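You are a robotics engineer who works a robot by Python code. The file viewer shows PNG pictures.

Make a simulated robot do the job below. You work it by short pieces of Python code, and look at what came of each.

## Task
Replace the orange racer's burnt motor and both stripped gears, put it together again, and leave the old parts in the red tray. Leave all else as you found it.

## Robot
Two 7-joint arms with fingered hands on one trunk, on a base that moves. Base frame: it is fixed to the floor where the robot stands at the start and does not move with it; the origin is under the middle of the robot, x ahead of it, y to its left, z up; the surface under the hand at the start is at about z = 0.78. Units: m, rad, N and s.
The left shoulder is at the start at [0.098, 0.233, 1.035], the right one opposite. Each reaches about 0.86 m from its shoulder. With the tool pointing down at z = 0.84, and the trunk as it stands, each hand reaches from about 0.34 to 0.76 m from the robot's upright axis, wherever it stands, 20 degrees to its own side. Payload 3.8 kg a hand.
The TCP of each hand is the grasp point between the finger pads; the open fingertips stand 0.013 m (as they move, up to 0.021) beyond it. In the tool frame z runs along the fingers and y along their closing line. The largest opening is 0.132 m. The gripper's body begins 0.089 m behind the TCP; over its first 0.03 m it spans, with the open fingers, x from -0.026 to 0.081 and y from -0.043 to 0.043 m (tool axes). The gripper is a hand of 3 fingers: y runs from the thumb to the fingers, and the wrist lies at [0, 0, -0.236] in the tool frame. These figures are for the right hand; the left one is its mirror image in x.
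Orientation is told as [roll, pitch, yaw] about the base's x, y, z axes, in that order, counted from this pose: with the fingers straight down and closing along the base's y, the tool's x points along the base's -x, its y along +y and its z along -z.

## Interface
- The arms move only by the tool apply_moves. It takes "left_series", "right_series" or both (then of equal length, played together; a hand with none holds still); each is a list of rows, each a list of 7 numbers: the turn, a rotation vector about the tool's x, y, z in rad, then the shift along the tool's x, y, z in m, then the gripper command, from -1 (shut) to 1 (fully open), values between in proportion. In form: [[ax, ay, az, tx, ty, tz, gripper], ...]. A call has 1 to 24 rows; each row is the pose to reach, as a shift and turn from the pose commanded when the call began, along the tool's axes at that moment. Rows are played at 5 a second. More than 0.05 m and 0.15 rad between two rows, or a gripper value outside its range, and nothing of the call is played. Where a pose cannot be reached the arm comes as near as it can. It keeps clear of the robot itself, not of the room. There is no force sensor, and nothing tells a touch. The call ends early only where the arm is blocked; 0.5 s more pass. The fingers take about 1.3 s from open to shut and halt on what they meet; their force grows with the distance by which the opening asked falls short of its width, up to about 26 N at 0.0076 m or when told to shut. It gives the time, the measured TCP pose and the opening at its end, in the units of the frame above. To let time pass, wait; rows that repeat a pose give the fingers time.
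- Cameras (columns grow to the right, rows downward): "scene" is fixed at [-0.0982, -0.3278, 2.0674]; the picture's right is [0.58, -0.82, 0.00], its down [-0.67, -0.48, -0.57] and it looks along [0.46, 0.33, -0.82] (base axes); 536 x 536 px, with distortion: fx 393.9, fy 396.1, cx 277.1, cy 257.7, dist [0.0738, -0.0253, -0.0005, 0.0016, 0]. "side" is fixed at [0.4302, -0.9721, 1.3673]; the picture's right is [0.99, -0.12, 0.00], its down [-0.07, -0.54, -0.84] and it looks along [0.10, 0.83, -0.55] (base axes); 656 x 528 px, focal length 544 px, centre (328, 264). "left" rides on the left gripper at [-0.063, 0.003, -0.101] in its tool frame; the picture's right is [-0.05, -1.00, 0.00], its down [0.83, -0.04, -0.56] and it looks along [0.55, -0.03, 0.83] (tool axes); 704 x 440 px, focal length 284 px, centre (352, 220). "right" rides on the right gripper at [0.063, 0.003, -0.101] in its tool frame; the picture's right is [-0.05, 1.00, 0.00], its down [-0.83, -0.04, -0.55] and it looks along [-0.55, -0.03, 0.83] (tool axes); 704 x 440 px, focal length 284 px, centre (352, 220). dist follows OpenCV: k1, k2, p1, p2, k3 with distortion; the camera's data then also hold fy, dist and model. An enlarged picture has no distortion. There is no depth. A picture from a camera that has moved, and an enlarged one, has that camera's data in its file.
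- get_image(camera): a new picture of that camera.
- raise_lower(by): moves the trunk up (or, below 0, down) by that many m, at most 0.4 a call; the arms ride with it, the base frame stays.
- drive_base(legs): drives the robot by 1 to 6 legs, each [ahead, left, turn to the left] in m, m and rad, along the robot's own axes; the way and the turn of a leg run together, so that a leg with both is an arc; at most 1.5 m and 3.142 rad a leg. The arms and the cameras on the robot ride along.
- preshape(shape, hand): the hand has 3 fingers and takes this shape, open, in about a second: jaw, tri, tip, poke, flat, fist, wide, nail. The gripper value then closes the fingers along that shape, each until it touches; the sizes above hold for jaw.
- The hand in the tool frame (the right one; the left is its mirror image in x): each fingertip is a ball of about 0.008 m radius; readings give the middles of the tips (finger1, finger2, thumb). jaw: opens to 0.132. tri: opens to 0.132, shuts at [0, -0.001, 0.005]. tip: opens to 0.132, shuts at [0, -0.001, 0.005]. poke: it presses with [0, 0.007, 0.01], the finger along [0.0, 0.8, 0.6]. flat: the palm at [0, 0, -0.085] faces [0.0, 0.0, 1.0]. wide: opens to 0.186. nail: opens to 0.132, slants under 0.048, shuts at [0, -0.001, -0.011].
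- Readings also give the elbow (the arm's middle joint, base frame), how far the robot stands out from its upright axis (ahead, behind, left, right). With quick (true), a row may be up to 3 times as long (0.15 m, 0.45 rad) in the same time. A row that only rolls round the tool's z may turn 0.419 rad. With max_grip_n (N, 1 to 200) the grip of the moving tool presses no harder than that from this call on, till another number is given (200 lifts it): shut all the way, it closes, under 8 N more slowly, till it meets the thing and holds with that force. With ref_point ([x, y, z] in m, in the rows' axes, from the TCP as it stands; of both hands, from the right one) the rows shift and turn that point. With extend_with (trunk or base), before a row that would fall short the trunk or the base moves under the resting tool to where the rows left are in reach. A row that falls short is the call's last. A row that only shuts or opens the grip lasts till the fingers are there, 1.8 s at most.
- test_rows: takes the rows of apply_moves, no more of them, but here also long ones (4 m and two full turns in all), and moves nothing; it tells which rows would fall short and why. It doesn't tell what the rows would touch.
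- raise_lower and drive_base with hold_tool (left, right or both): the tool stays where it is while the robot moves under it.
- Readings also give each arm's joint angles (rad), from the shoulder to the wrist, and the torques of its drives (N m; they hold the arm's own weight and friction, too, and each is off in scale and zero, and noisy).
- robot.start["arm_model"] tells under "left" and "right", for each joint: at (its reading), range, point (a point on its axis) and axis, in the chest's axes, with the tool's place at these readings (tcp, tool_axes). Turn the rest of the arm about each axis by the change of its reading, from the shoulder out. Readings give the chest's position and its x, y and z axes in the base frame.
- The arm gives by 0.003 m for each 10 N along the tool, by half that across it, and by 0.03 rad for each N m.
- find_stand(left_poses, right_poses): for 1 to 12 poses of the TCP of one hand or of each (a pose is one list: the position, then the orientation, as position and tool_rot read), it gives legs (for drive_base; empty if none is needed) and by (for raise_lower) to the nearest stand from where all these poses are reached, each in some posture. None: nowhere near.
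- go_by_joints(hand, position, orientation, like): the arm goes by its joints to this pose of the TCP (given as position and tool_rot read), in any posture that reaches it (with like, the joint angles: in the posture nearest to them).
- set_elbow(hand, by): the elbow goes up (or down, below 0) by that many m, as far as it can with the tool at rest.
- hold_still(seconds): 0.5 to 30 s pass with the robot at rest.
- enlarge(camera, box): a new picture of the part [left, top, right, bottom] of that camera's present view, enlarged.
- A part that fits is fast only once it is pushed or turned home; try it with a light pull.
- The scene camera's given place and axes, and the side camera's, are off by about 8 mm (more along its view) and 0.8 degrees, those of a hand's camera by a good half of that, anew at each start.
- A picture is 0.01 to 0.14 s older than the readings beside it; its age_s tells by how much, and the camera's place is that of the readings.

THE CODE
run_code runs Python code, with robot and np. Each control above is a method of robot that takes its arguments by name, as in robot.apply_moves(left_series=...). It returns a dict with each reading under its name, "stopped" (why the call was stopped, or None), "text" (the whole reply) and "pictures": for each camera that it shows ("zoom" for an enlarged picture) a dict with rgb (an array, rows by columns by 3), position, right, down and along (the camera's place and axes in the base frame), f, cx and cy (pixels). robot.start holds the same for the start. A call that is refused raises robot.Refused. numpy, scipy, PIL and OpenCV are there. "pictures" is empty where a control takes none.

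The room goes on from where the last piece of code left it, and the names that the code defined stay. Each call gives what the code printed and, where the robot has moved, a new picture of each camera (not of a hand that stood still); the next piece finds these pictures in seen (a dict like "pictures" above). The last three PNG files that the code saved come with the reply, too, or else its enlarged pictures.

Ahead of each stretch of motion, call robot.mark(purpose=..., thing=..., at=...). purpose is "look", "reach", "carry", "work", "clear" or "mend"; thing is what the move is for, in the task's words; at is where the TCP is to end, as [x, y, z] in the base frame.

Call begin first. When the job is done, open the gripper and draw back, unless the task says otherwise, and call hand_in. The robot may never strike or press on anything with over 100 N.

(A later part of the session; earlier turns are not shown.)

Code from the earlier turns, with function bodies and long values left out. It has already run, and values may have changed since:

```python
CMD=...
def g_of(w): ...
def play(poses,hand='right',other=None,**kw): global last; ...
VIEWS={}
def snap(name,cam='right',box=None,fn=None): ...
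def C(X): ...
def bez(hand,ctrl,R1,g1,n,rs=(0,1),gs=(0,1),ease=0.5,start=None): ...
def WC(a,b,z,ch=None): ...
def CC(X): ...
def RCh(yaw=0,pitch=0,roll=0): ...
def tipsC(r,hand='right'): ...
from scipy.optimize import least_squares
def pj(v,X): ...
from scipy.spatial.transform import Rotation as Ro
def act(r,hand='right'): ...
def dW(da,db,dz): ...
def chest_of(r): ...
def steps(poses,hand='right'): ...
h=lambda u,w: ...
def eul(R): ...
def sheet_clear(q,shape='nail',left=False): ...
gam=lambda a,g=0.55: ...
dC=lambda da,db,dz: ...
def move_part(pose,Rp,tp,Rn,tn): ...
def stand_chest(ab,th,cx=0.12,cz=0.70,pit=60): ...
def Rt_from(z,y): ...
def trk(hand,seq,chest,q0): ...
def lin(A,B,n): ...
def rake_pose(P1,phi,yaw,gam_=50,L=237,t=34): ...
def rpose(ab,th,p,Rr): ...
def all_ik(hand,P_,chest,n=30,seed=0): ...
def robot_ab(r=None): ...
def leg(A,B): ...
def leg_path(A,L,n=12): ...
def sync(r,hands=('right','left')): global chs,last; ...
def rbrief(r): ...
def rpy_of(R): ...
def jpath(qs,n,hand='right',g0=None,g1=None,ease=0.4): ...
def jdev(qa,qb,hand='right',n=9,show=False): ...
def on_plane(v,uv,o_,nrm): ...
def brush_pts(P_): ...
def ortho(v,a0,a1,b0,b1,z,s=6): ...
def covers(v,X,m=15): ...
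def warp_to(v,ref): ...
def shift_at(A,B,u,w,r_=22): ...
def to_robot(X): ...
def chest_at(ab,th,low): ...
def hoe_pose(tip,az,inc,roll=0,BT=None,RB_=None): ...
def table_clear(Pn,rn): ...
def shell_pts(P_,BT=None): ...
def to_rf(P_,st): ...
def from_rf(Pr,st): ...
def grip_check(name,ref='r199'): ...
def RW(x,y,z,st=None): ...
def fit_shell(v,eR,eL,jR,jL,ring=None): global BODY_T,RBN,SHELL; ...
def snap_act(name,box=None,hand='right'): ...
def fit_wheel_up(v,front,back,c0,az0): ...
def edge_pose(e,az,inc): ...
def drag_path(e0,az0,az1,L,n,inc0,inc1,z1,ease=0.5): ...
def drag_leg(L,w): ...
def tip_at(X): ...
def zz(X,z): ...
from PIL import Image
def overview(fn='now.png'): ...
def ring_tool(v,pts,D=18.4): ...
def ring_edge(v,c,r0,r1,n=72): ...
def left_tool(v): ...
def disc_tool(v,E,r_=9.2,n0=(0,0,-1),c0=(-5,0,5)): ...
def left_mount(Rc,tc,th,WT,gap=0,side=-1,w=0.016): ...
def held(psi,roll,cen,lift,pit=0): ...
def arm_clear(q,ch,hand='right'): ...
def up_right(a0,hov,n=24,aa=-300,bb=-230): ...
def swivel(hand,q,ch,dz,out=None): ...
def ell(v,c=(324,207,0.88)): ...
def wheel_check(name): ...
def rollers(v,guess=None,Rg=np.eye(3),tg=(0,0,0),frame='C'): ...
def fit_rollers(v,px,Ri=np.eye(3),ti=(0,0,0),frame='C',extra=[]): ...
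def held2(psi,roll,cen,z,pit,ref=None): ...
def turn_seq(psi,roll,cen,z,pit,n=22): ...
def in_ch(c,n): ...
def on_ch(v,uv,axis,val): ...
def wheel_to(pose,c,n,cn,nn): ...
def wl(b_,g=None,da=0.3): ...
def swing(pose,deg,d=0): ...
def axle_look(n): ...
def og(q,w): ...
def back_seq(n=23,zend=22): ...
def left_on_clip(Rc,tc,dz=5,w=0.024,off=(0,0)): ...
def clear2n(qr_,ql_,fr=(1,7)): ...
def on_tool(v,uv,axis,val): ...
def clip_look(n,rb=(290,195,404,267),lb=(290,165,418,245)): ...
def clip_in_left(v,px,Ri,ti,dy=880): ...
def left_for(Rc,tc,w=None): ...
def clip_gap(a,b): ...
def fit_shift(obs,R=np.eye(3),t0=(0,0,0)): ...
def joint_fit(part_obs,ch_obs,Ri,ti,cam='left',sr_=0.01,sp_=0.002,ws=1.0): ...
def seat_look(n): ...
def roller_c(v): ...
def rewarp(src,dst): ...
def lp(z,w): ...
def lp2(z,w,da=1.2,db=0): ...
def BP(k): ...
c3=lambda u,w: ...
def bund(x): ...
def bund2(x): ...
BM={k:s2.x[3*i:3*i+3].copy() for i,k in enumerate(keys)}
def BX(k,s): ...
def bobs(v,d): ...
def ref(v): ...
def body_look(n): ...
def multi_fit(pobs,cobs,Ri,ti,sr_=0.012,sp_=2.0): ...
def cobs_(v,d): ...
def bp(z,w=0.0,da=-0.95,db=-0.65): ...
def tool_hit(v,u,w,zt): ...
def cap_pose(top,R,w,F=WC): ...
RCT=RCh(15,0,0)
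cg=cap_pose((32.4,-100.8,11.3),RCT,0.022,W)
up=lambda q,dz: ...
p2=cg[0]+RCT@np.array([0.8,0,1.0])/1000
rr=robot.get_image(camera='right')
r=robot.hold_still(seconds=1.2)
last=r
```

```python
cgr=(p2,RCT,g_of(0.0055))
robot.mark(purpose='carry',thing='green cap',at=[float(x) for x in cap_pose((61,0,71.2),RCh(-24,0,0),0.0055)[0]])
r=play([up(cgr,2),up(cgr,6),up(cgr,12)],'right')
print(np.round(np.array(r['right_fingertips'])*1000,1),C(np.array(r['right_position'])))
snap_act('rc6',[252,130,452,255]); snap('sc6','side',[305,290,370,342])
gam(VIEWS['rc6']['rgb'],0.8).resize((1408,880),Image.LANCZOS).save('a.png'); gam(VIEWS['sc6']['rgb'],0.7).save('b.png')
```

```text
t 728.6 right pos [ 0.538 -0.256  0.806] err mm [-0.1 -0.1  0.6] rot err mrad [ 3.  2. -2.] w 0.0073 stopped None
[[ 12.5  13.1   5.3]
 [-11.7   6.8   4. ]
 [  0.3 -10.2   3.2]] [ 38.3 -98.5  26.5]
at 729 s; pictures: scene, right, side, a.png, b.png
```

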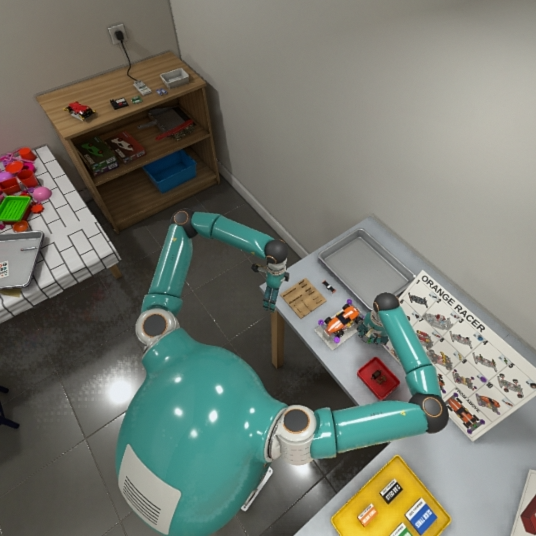

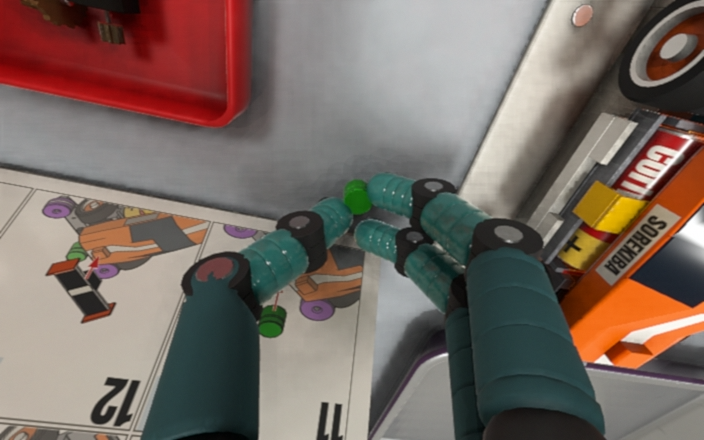

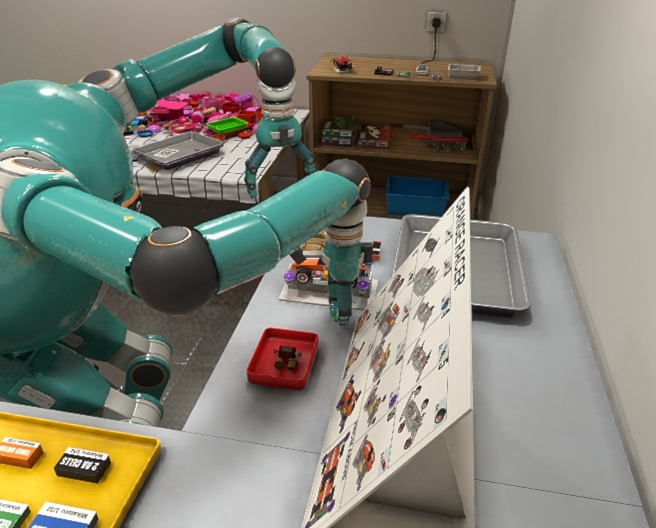

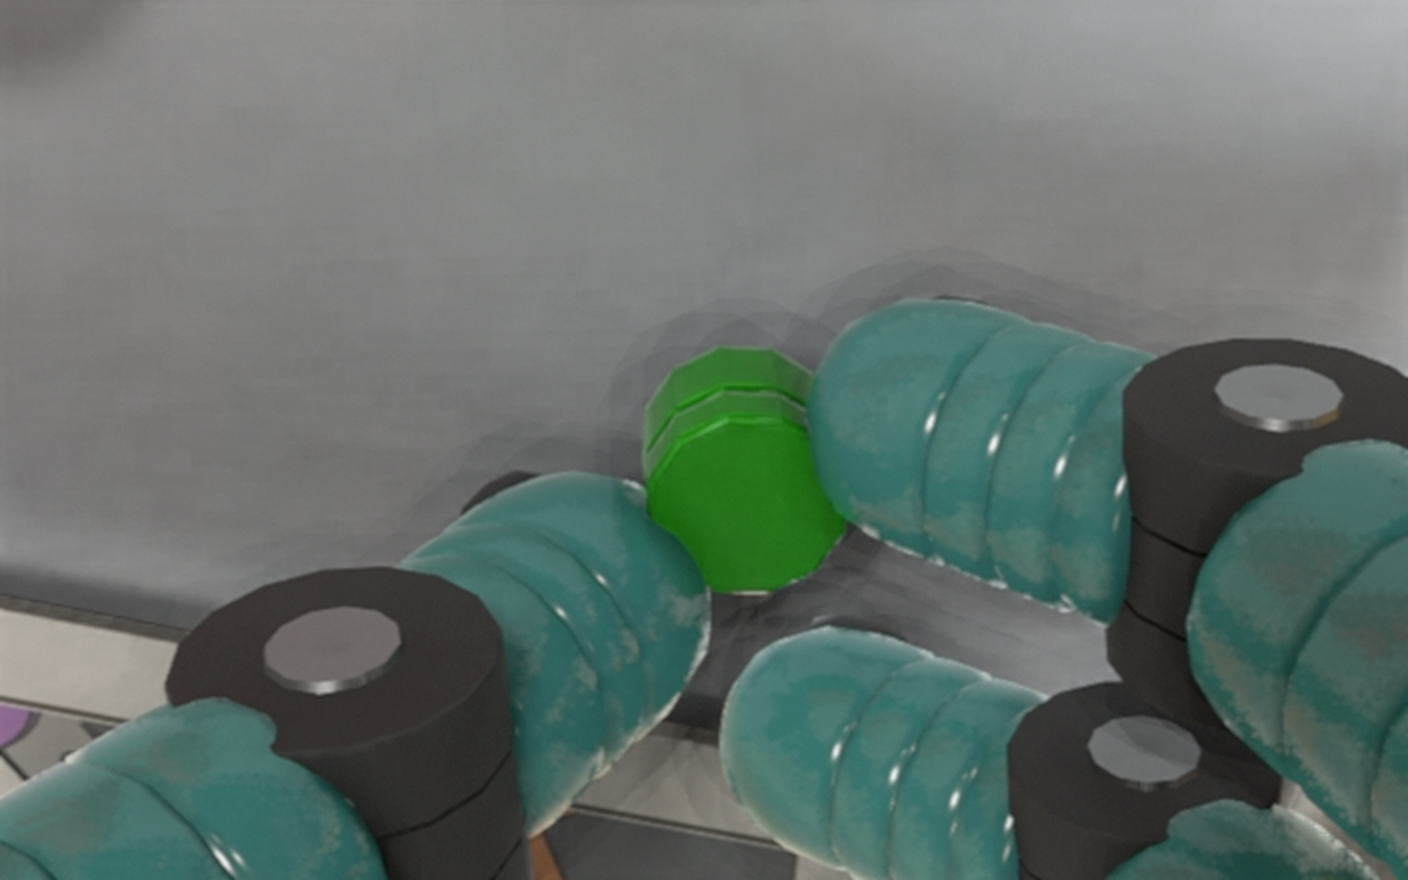

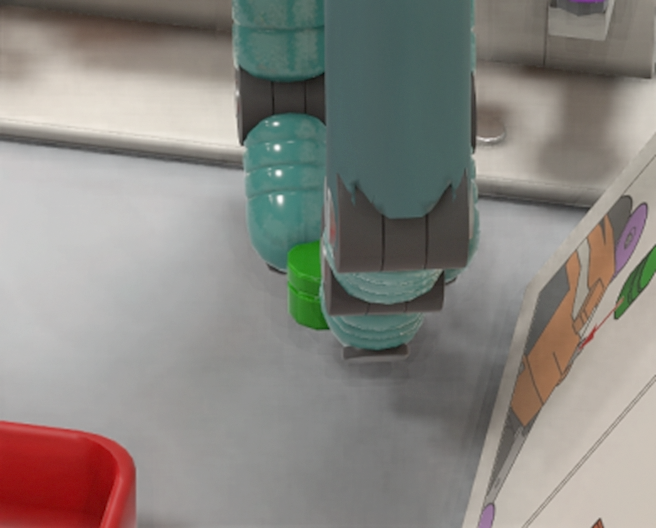

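```python
print(tool_hit('rc5',*h(749,506),2.9),tool_hit('rc5',*h(746,347),13.9))
CAPT=tool_hit('rc5',*h(749,506),2.9)
RCS=RCh(-26,0,0)
hv=cap_pose((60.85,0,82),RCS,0.0055)
seq=bez('right',[CMD['right'][0]+dW(0,0,70),hv[0]+dW(-8,-40,35),hv[0]+dW(0,0,25),hv[0]],RCS,None,16,rs=(0.2,0.85),ease=0.8)
print(steps(seq)); print([tuple(np.round(CC(p[0])).tolist()) for p in seq]); print([sheet_clear(p,'tip') for p in seq])
print(trk('right',seq,chest_of(last),last['right_joint angles']))
```

```text
[7.  1.9 2.9] [12.5  2.  13.9]
(np.float64(0.013721832891231488), np.float64(0.06880624935746885))
[(38.0, -99.0, 29.0), (38.0, -99.0, 35.0), (39.0, -98.0, 43.0), (40.0, -96.0, 53.0), (41.0, -92.0, 64.0), (43.0, -86.0, 75.0), (46.0, -78.0, 85.0), (49.0, -68.0, 94.0), (52.0, -56.0, 101.0), (56.0, -44.0, 105.0), (59.0, -32.0, 106.0), (62.0, -21.0, 104.0), (65.0, -12.0, 100.0), (66.0, -7.0, 94.0), (66.0, -5.0, 88.0), (66.0, -5.0, 85.0)]
[16.6, 19.4, 23.1, 26.7, 30.1, 33.3, 36.7, 40.6, 45.6, 51.5, 57.3, 61.9, 65.8, 67.3, 66.7, 65.6]
(array([ 2.005,  1.036, -1.19 ,  1.473,  1.645, -1.688,  0.086]), 0.28, 0.0, array([-384., -210.,  254.]), array([ -67., -269.,  284.]), array([ 66.,  -4., 321.]))
at 729 s; pictures: none, as the robot has not moved
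```

```python
r=play(seq,'right')
def cap_look(n):
    snap_act('r'+n,[252,120,452,245]); snap_act('r'+n+'w',[192,40,512,240]); snap('s'+n,'side',[335,235,390,279])
    (u,w),_=pj('lpk',WC(61,0,70)); snap('l'+n,'left',[u-58,w-36,u+58,w+36])
    gam(VIEWS['r'+n+'w']['rgb'],0.8).resize((1408,880),Image.LANCZOS).save('a.png'); gam(VIEWS['s'+n]['rgb'],0.7).save('b.png'); gam(VIEWS['l'+n]['rgb'],0.7).resize((1408,880),Image.LANCZOS).save('c.png')
cap_look('c7'); print(CC(np.array(r['right_position'])),CC(CMD['right'][0]),tipsC(r))
```

```text
t 732.3 right pos [ 0.593 -0.175  0.865] err mm [ 0.2 -1.  -0.4] rot err mrad [-1. -1.  6.] w 0.0071 stopped None
Traceback (most recent call last):
  File "code608", line 6, in <module>
    cap_look('c7'); print(CC(np.array(r['right_position'])),CC(CMD['right'][0]),tipsC(r))
    ~~~~~~~~^^^^^^
  File "code608", line 4, in cap_look
    (u,w),_=pj('lpk',WC(61,0,70)); snap('l'+n,'left',[u-58,w-36,u+58,w+36])
                                   ~~~~^^^^^^^^^^^^^^^^^^^^^^^^^^^^^^^^^^^^
  File "code11", line 4, in snap
    p=zoom(cam,box,fn) if box is not None else robot.get_image(camera=cam)['pictures'][cam]
      ~~~~^^^^^^^^^^^^
  File "code1", line 7, in zoom
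    r=robot.enlarge(camera=cam,box=box)
Refused: 441.33027408634837 is not a number from 0 to 440
at 732 s; pictures: scene, right, side, 1664_zoom.png, 1665_zoom.png, 1666_zoom.png
```

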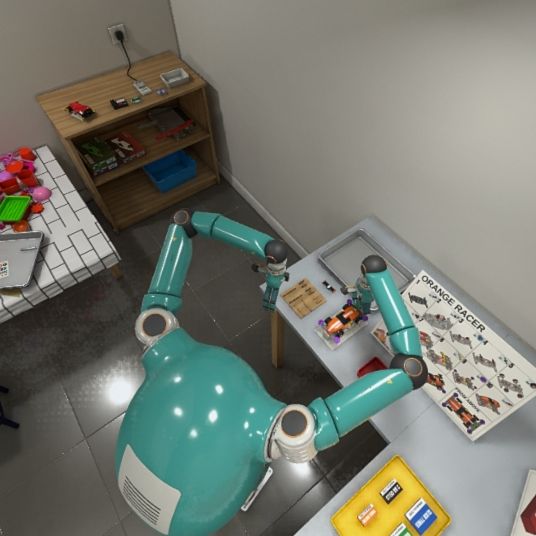

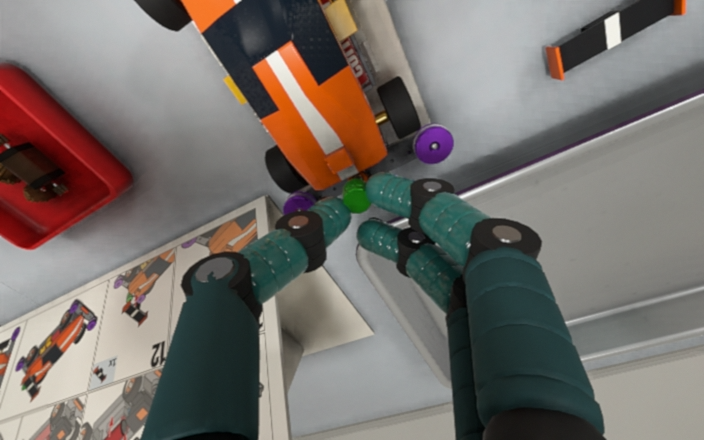

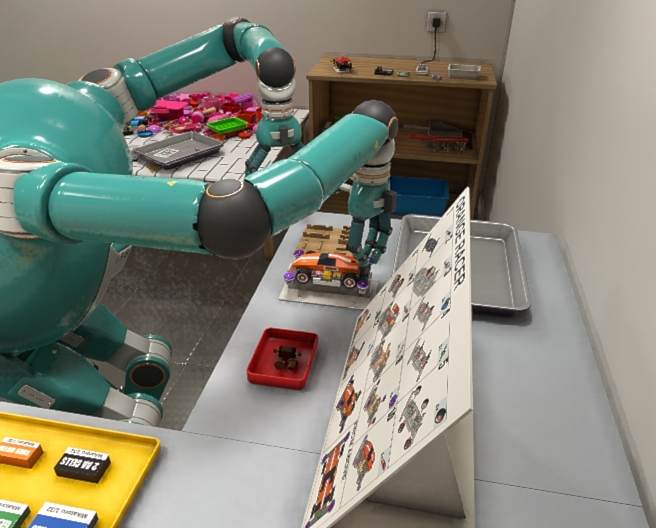

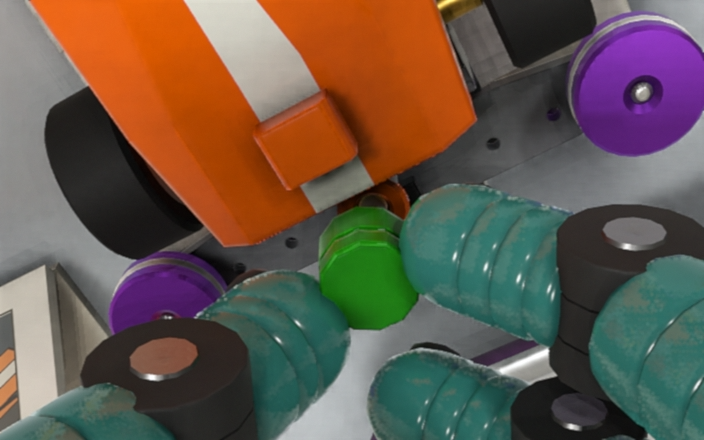

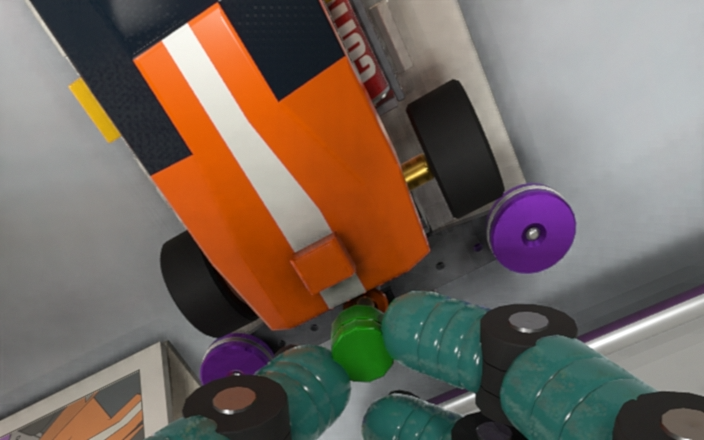

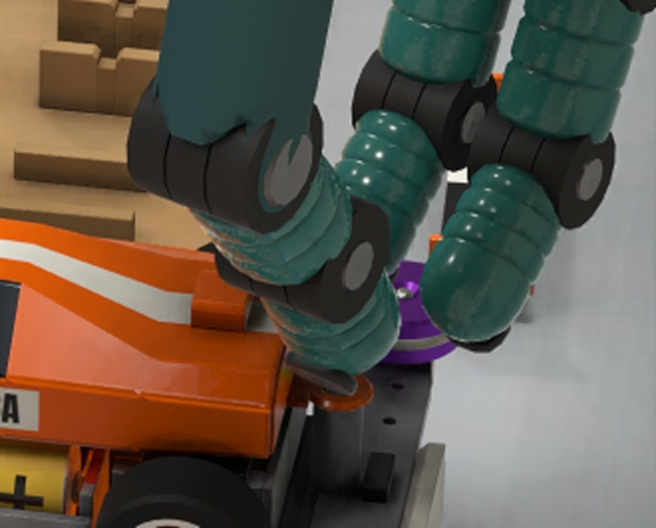

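```python
def cap_look(n):
    snap_act('r'+n,[292,150,422,231]); snap_act('r'+n+'w',[192,40,512,240]); snap('s'+n,'side',[335,235,390,279])
    (u,w),_=pj('lpk',WC(61,0,70)); w=min(w,403); snap('l'+n,'left',[u-58,w-36,u+58,w+36])
    gam(VIEWS['r'+n]['rgb'],0.7).resize((1408,880),Image.LANCZOS).save('a.png'); gam(VIEWS['r'+n+'w']['rgb'],0.7).resize((1408,880),Image.LANCZOS).save('b.png'); gam(VIEWS['l'+n]['rgb'],0.7).resize((1408,880),Image.LANCZOS).save('c.png')
cap_look('c7'); print(CC(np.array(r['right_position'])),CC(CMD['right'][0]),tipsC(r))
```

```text
[66.8 -5.6 84.5] [66.3 -4.8 84.9] [array([61.2, 11.6, 79.2]), array([81.8, -3.2, 80.2]), array([ 61.9, -15.6,  81.2])]
at 732 s; pictures: a.png, b.png, c.png
```

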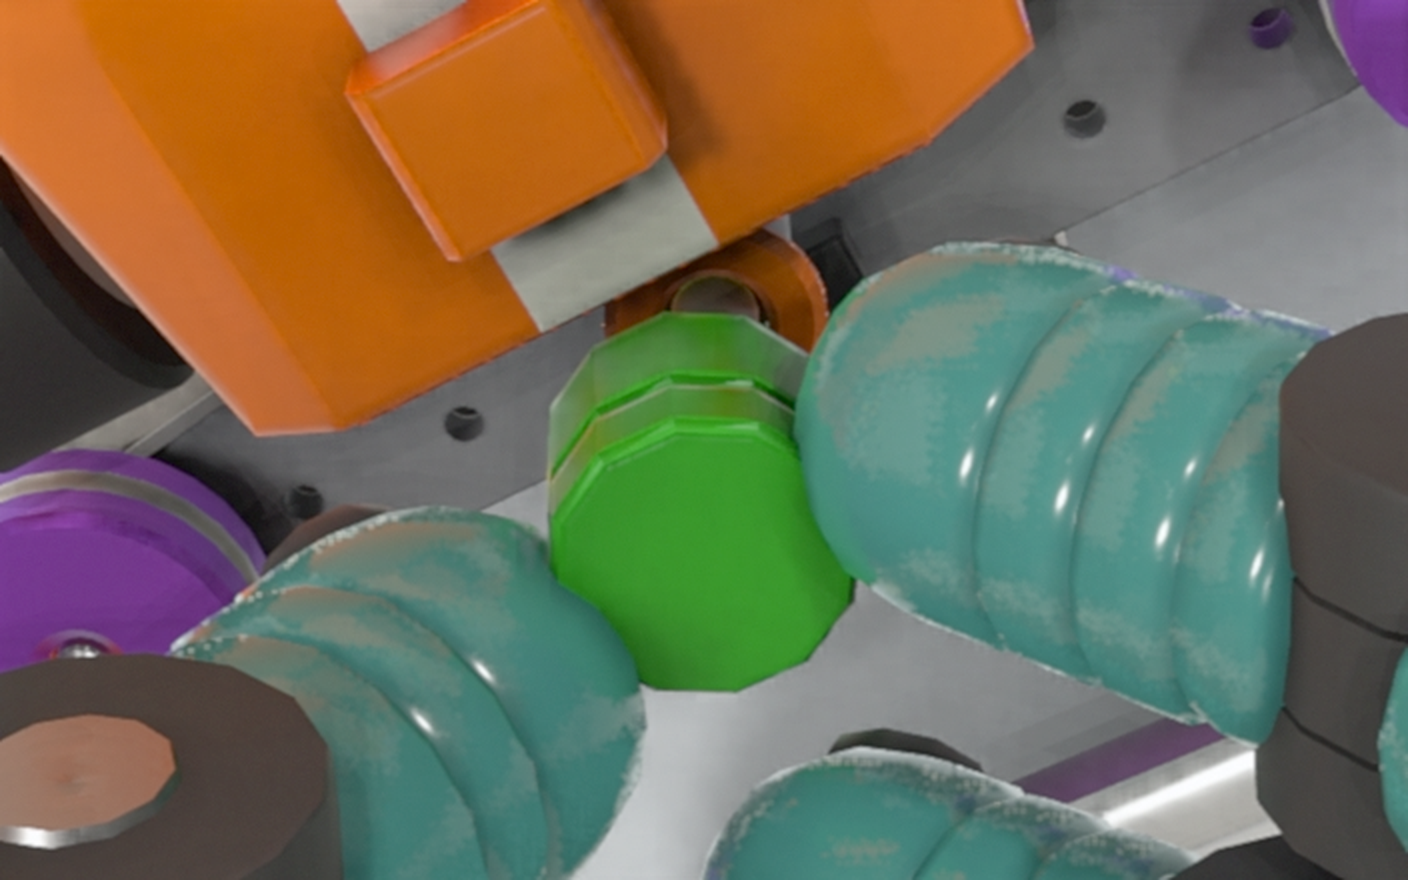

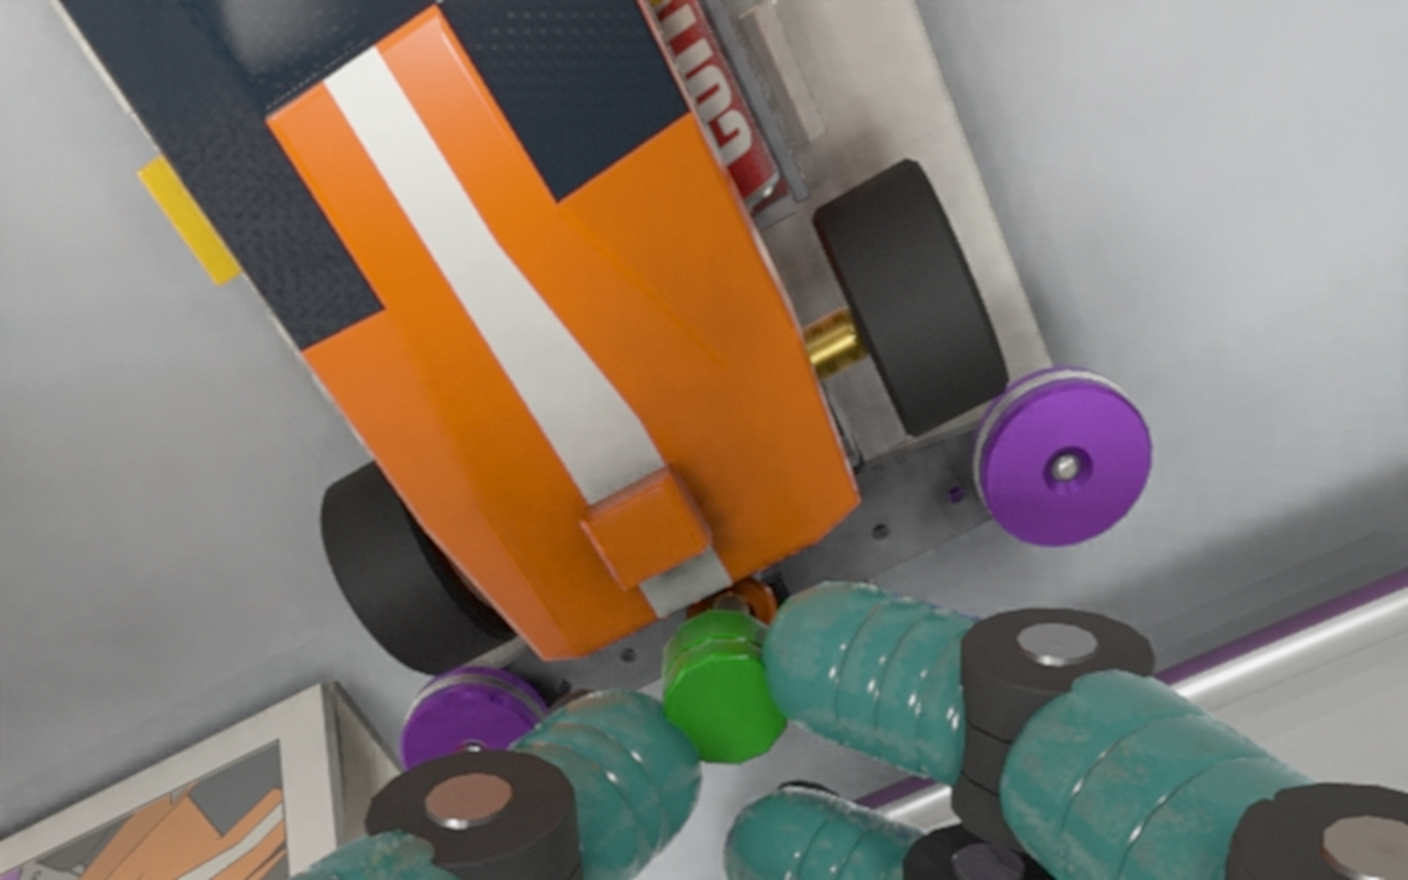

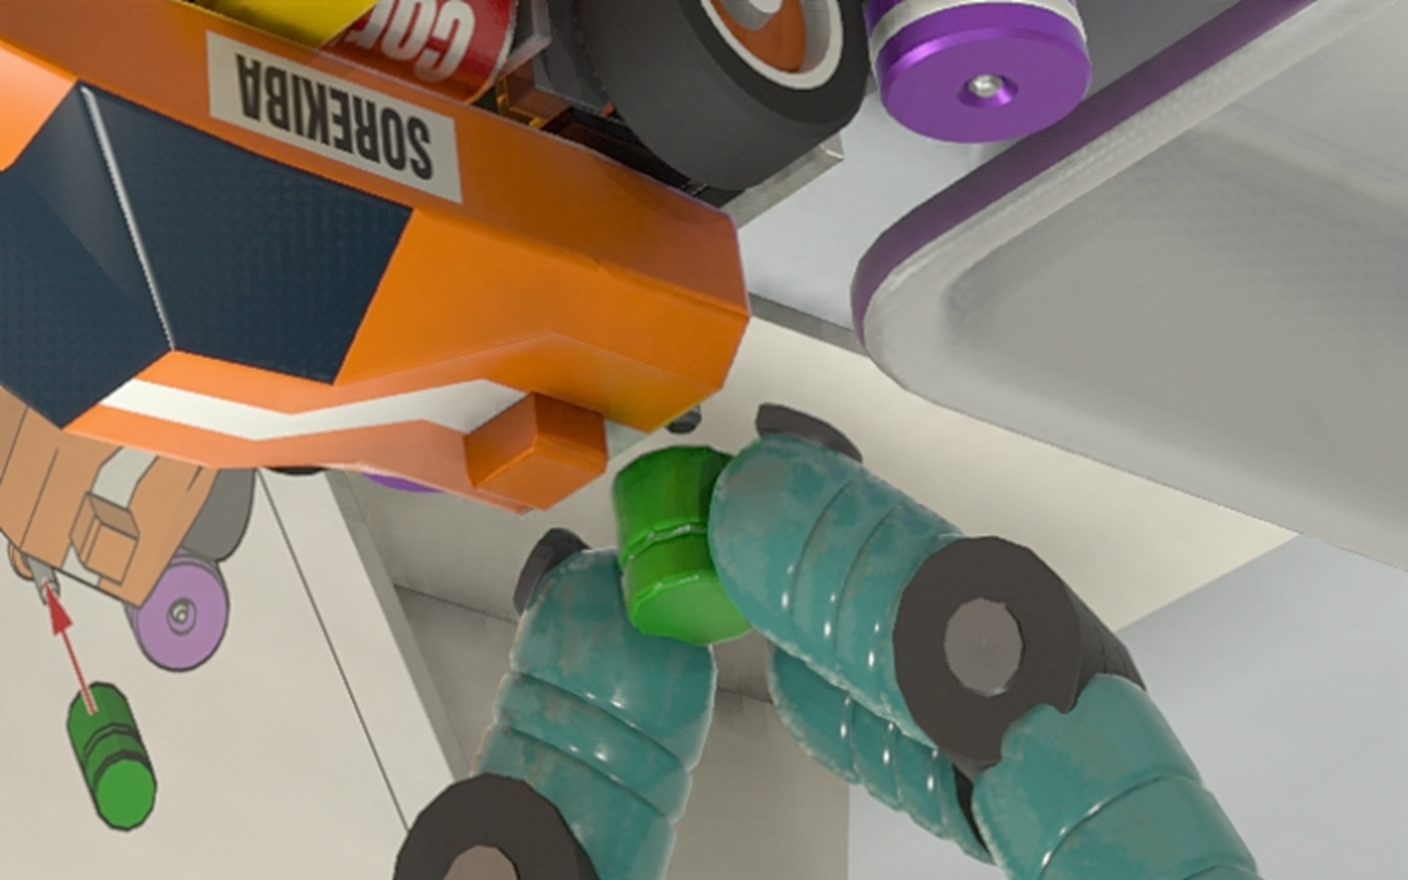

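```python
def sobs(v,d): return [(v,BM[k]*[1,s,1],*h(u,w)) for (k,s),(u,w) in d.items()]
co=sobs('rc7w',{('roofF',-1):(268,118),('roofF',1):(439,3),('roofR',-1):(386,309),('roofR',1):(559,203),('winR',-1):(303,350),('winR',1):(692,113),('stubF',-1):(589,503),('stubF',1):(669,465)})+cobs_('rc7w',{'RL':(1066,466),'RR':(472,750)})+sobs('rc7',{('ring',0):(717,322)})
co+=sobs('lc7',{('winF',1):(78,79),('roofF',1):(174,350),('roofF',-1):(63,428),('roofR',1):(334,384),('winR',1):(413,208)})+cobs_('lc7',{'RL':(985,86),'post':(683,423)})
po=[('rc7',(0,0,0),*h(703,560)),('rc7',(0,0,-11),*h(696,428)),('lc7',(0,0,0),*h(692,606)),('lc7',(0,0,-11),*h(678,482))]
def cap_fit(po,co,t0):
    grp=lambda v:VIEWS[v]['cam']; cams=sorted({grp(o[0]) for o in po+co})
    def pr(v,X,x):
        i=6+6*cams.index(grp(v)); X=Ro.from_rotvec(x[i:i+3]).as_matrix()@(X-[50,0,65])+[50,0,65]+x[i+3:i+6]
        return pj(v,WC(*X))[0]
    def f(x):
        R=Ro.from_rotvec(x[:3]).as_matrix()
        return np.concatenate([pr(v,x[3:6]+R@np.array(X,float),x)-[a,b] for v,X,a,b in po]+[pr(v,np.array(X,float),x)-[a,b] for v,X,a,b in co]+[np.r_[x[6+6*i:9+6*i]/0.012,x[9+6*i:12+6*i]/2.]*0.8 for i in range(len(cams))]+[x[:3]/0.1])
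    s=least_squares(f,np.r_[0,0,0,t0,np.zeros(6*len(cams))].astype(float),x_scale=([.02]*3+[1]*3)*(1+len(cams))); R=Ro.from_rotvec(s.x[:3]).as_matrix()
    m=2*(len(po)+len(co)); print('top',np.round(s.x[3:6],2),'bottom',np.round(s.x[3:6]+R@[0,0,-11],2),'res',np.round(s.fun[:m]).astype(int).tolist())
    for i,c in enumerate(cams): print('  ',c,np.round(np.degrees(s.x[6+6*i:9+6*i]),2),np.round(s.x[9+6*i:12+6*i],2))
    return s,R,pr
s_,Rcap,pr_=cap_fit(po,co,(61,0,82))
from PIL import ImageDraw
def draw_cap(v,s_,R,pr,fn,t=None):
    im=gam(VIEWS[v]['rgb'],0.7); im=im.resize((im.size[0]*2,im.size[1]*2),Image.LANCZOS); dr=ImageDraw.Draw(im); t=s_.x[3:6] if t is None else np.array(t,float)
    for zz,rad,c0_,col in ((0,6.3,t,(255,0,255)),(-11,6.0,t,(255,0,255)),(66.8,2,None,(255,255,0)),(60.5,5,None,(255,255,0))):
        P=[pr(v,(c0_+R@[rad*np.cos(a),rad*np.sin(a),zz]) if c0_ is not None else np.array([61+rad*np.cos(a),rad*np.sin(a),zz]),s_.x) for a in np.linspace(0,2*np.pi,40)]
        dr.line([((p[0]+0.5)*2,(p[1]+0.5)*2) for p in P],fill=col)
    im.save(fn)
draw_cap('rc7',s_,Rcap,pr_,'a.png'); draw_cap('lc7',s_,Rcap,pr_,'b.png')
```

```text
top [60.57 -0.86 82.  ] bottom [60.66 -0.98 71.  ] res [-1, -1, 0, 1, 3, 3, 0, -3, 0, 0, 0, 0, 0, 0, 1, -1, -1, 1, 0, 0, -1, 3, 3, -1, 1, 0, 1, 1, 0, -1, 1, 0, -1, -2, -1, 0, 0, 0, 0, 2, -1, 0, -2, 0]
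   left [-0.7   0.05 -0.07] [-0.43 -2.86 -0.83]
   right [-0.15  0.96 -0.28] [ 0.01 -0.62 -0.46]
at 732 s; pictures: a.png, b.png
```

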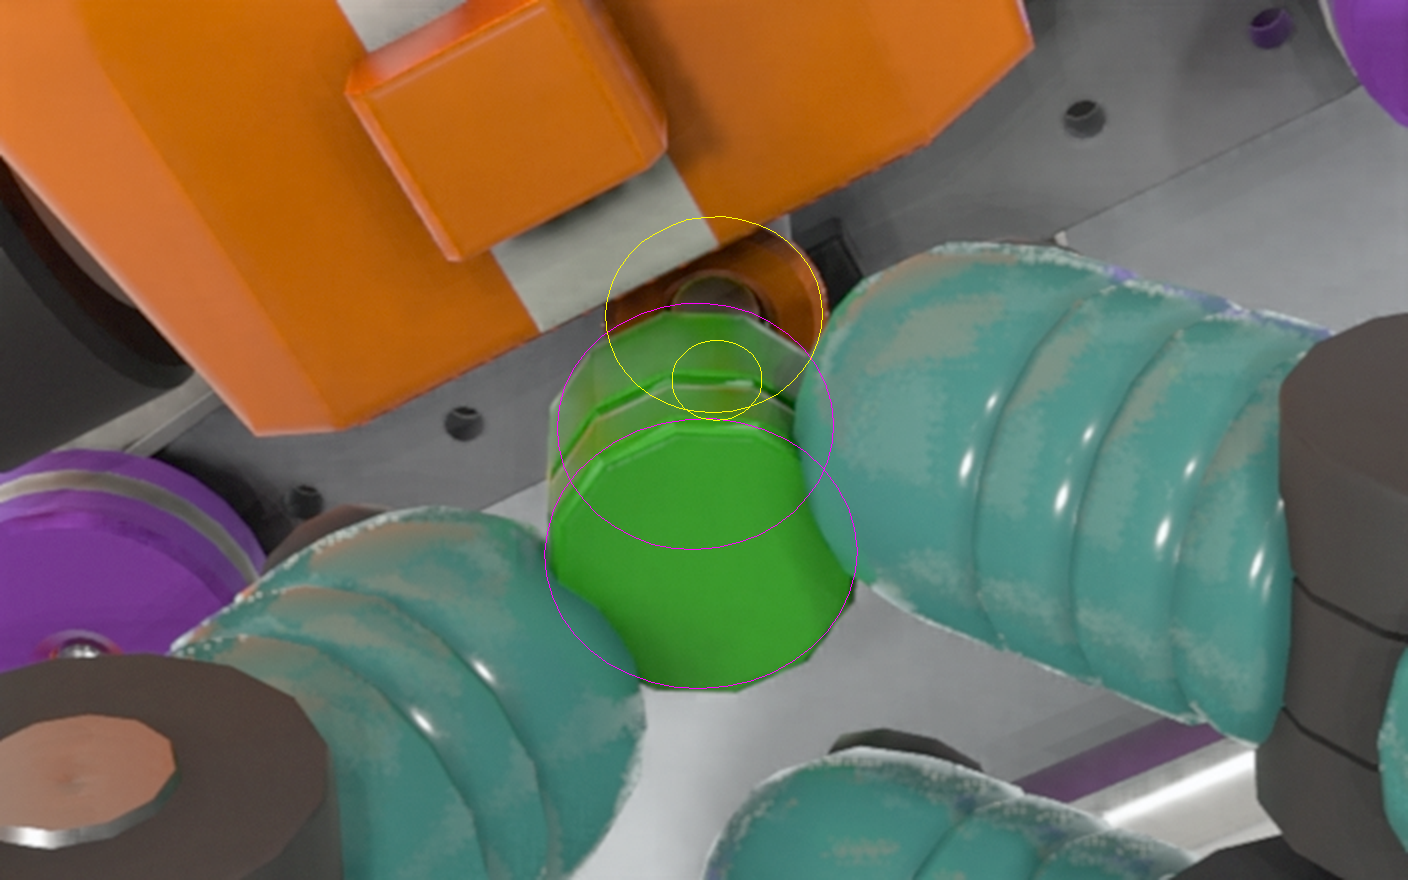

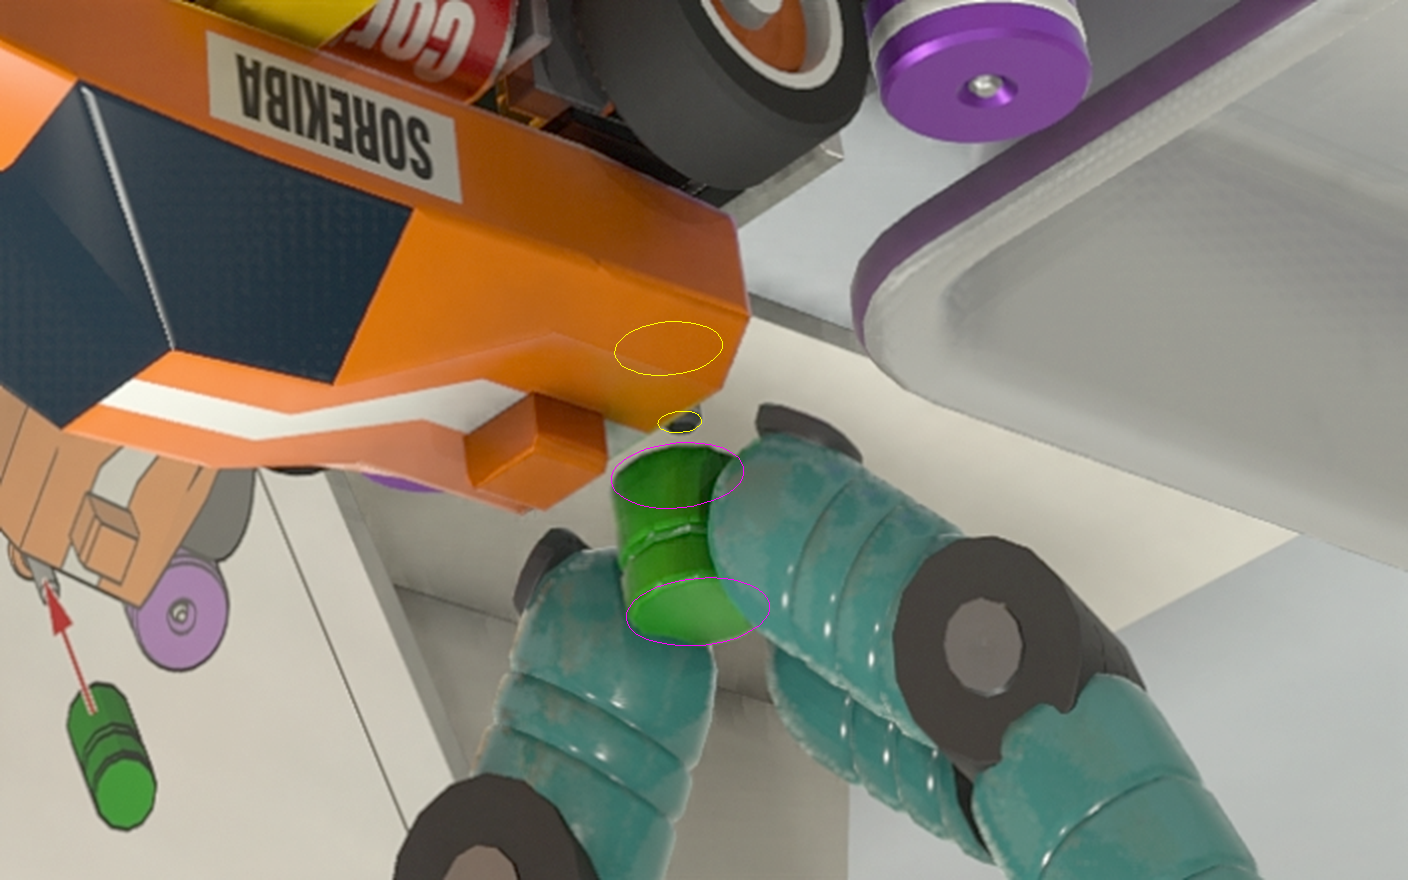

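```python
def cp(ztop,w=0.0055,a=66.9,b=-4.4): return (WC(a,b,ztop+2.5),RCS,g_of(w))
r=play([cp(81),cp(79.6),cp(78.9)],'right')
tqC=np.array(r['right_joint torques'])
cap_look('c8'); print(CC(np.array(r['right_position'])),eul(act(r)[1]))
```

```text
t 733.0 right pos [ 0.593 -0.174  0.862] err mm [-0.2  0.4  0.1] rot err mrad [-1. -1.  8.] w 0.007 stopped None
[66.6 -4.  81.5] [-25.6  -0.1  -0. ]
at 733 s; pictures: scene, right, side, a.png, b.png, c.png
```

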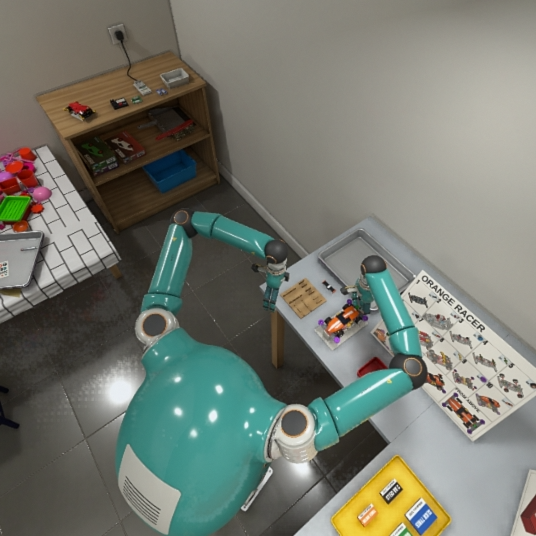

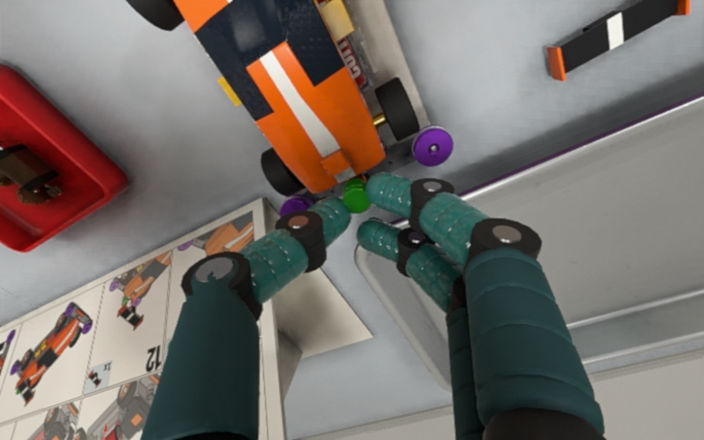

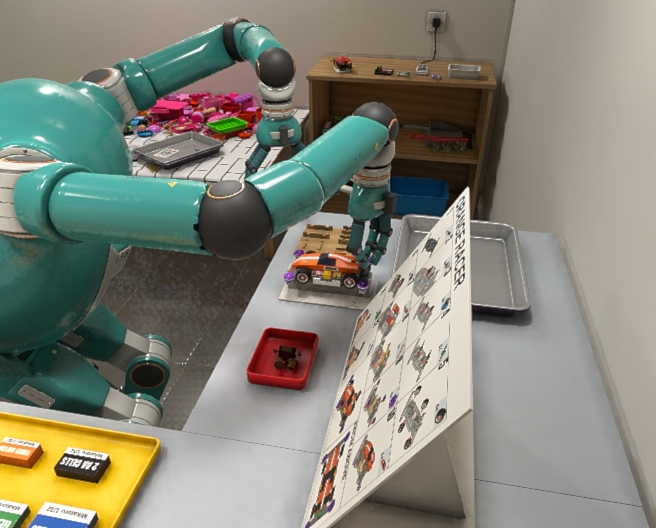

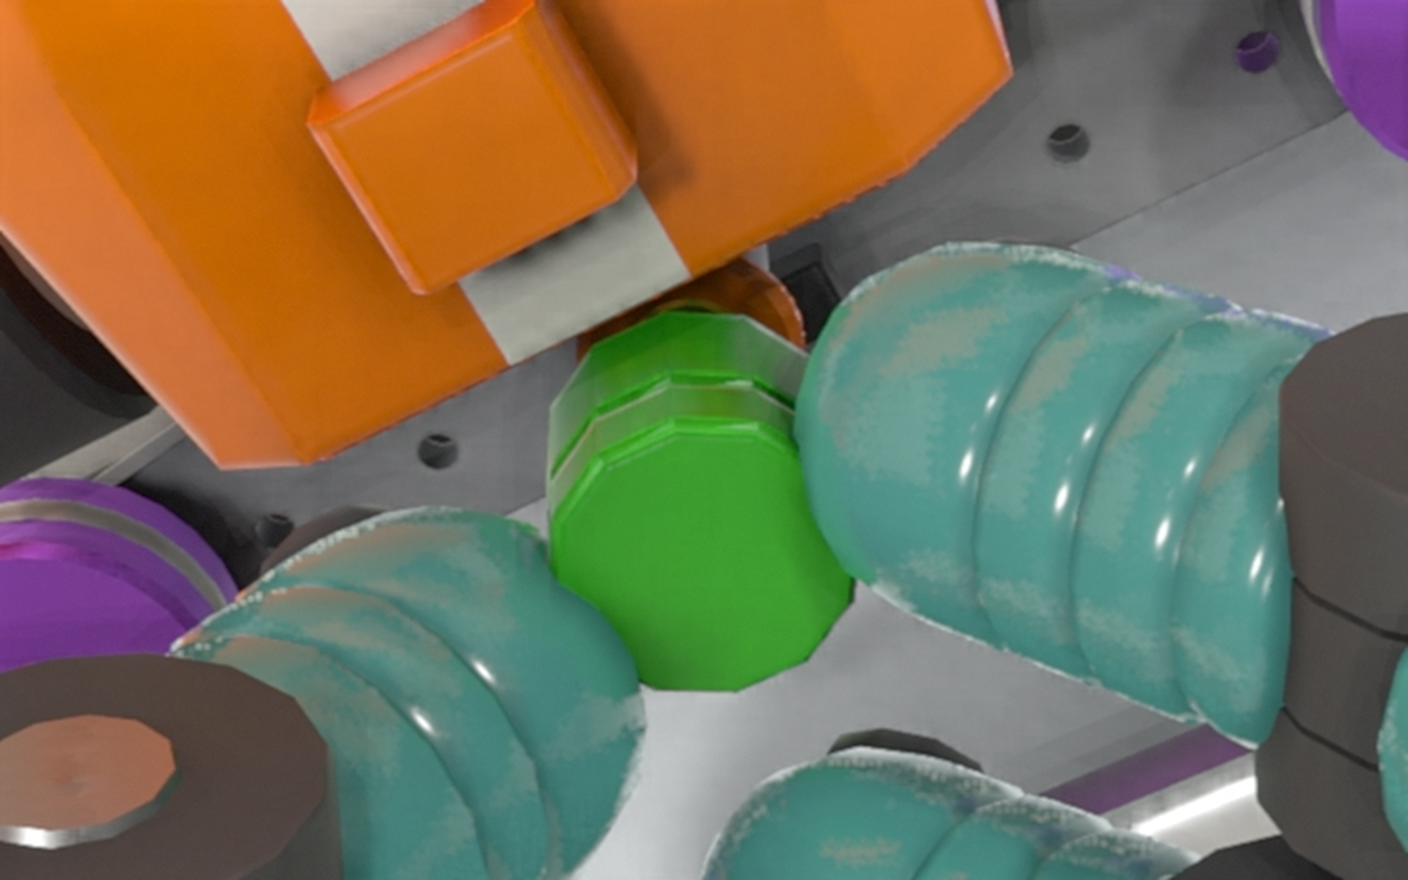

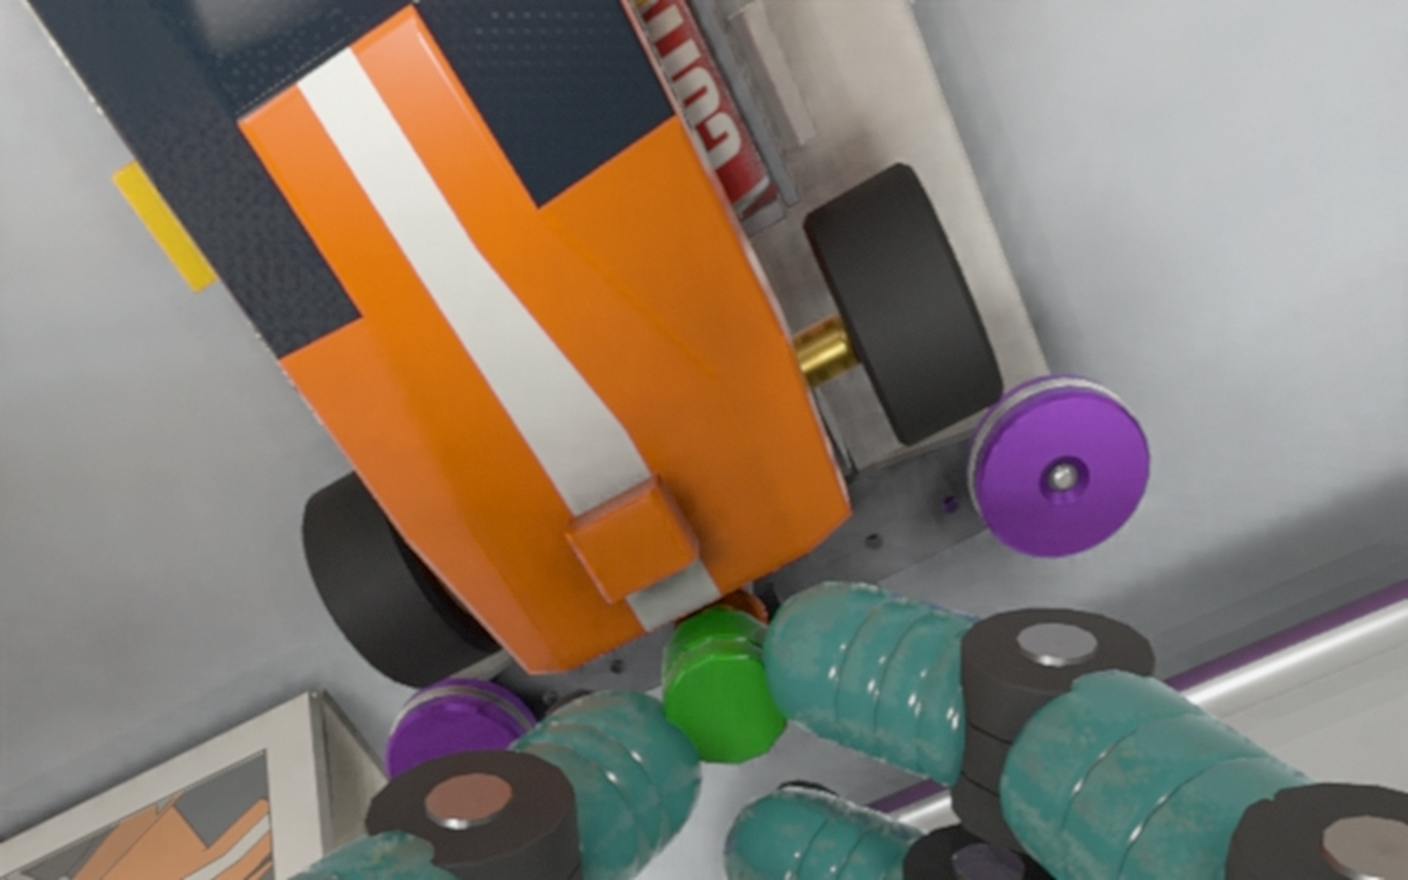

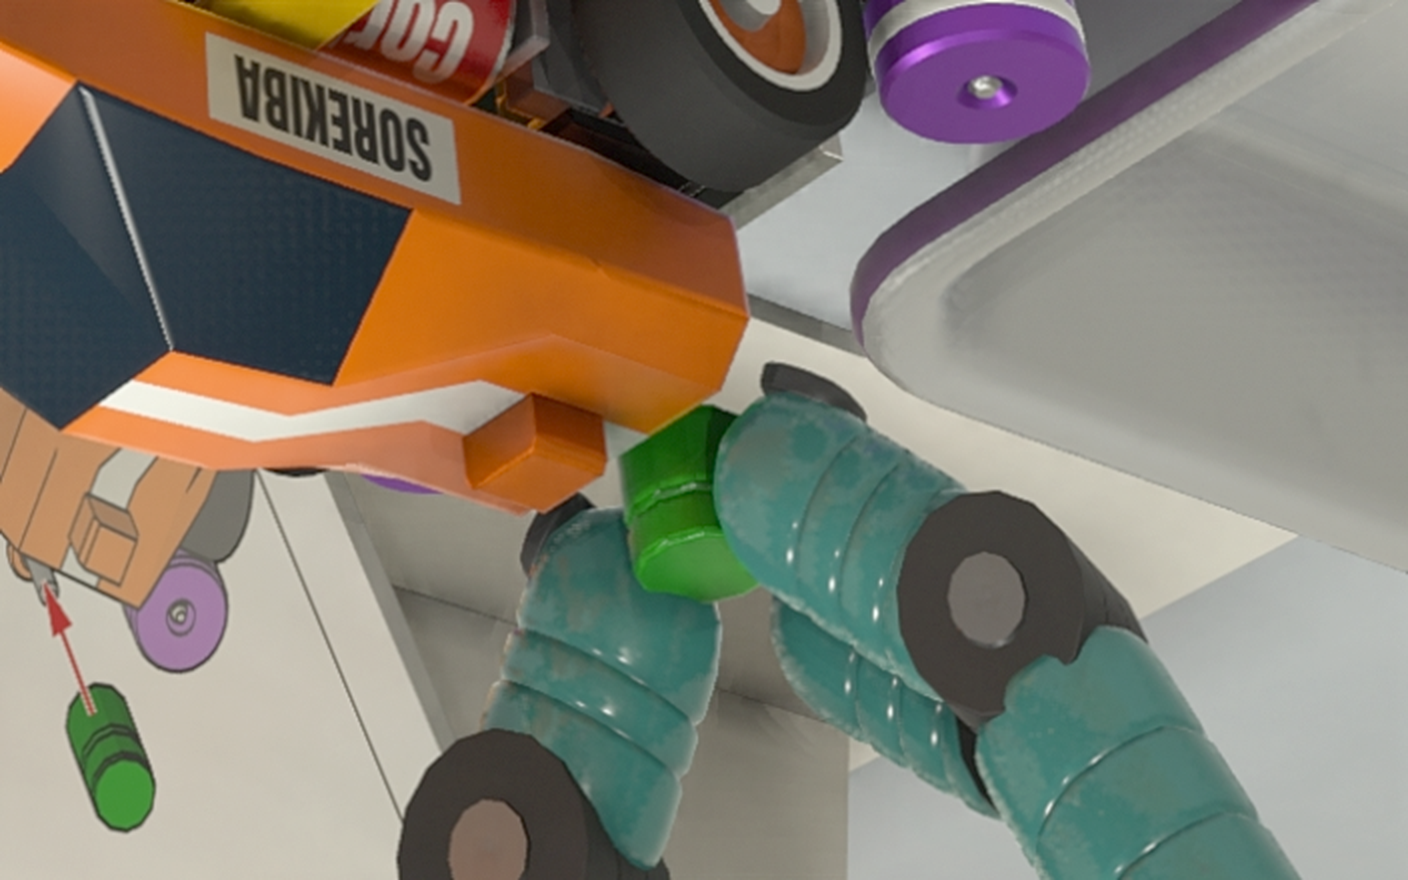

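```python
co=sobs('rc8w',{('roofF',-1):(240,121),('roofF',1):(416,4),('roofR',-1):(363,317),('roofR',1):(540,209),('winR',-1):(279,358),('winR',1):(677,117),('stubF',-1):(571,515),('stubF',1):(654,476)})+cobs_('rc8w',{'RL':(1064,476)})+sobs('rc8',{('ring',0):(692,349)})
co+=sobs('lc8',{('winF',1):(77,80),('roofF',1):(172,351),('roofF',-1):(61,429),('roofR',1):(333,385),('winR',1):(412,209)})+cobs_('lc8',{'RL':(984,87),'post':(682,424)})
po=[('rc8',(0,0,0),*h(703,560)),('rc8',(0,0,-11),*h(696,428)),('lc8',(0,0,0),*h(692+9,606-45)),('lc8',(0,0,-11),*h(678+9,482-45))]
s_,Rcap,pr_=cap_fit(po,co,(61,0,79))
draw_cap('rc8',s_,Rcap,pr_,'a.png'); draw_cap('lc8',s_,Rcap,pr_,'b.png')
```

```text
top [61.59  0.13 78.39] bottom [61.63 -0.02 67.39] res [-1, -1, 0, 1, 3, 2, -1, -2, 0, 1, -1, 0, 0, 0, 1, -1, 0, 0, 0, 0, 0, 3, 3, -1, 0, 0, 0, 0, 0, 0, 0, -2, 0, 0, 0, 0, 0, 2, 0, 0, -1, 0]
   left [-0.72  0.05 -0.04] [-0.63 -2.7  -0.76]
   right [ 0.22  0.87 -0.22] [-0.8  -0.09 -0.46]
at 733 s; pictures: a.png, b.png
```

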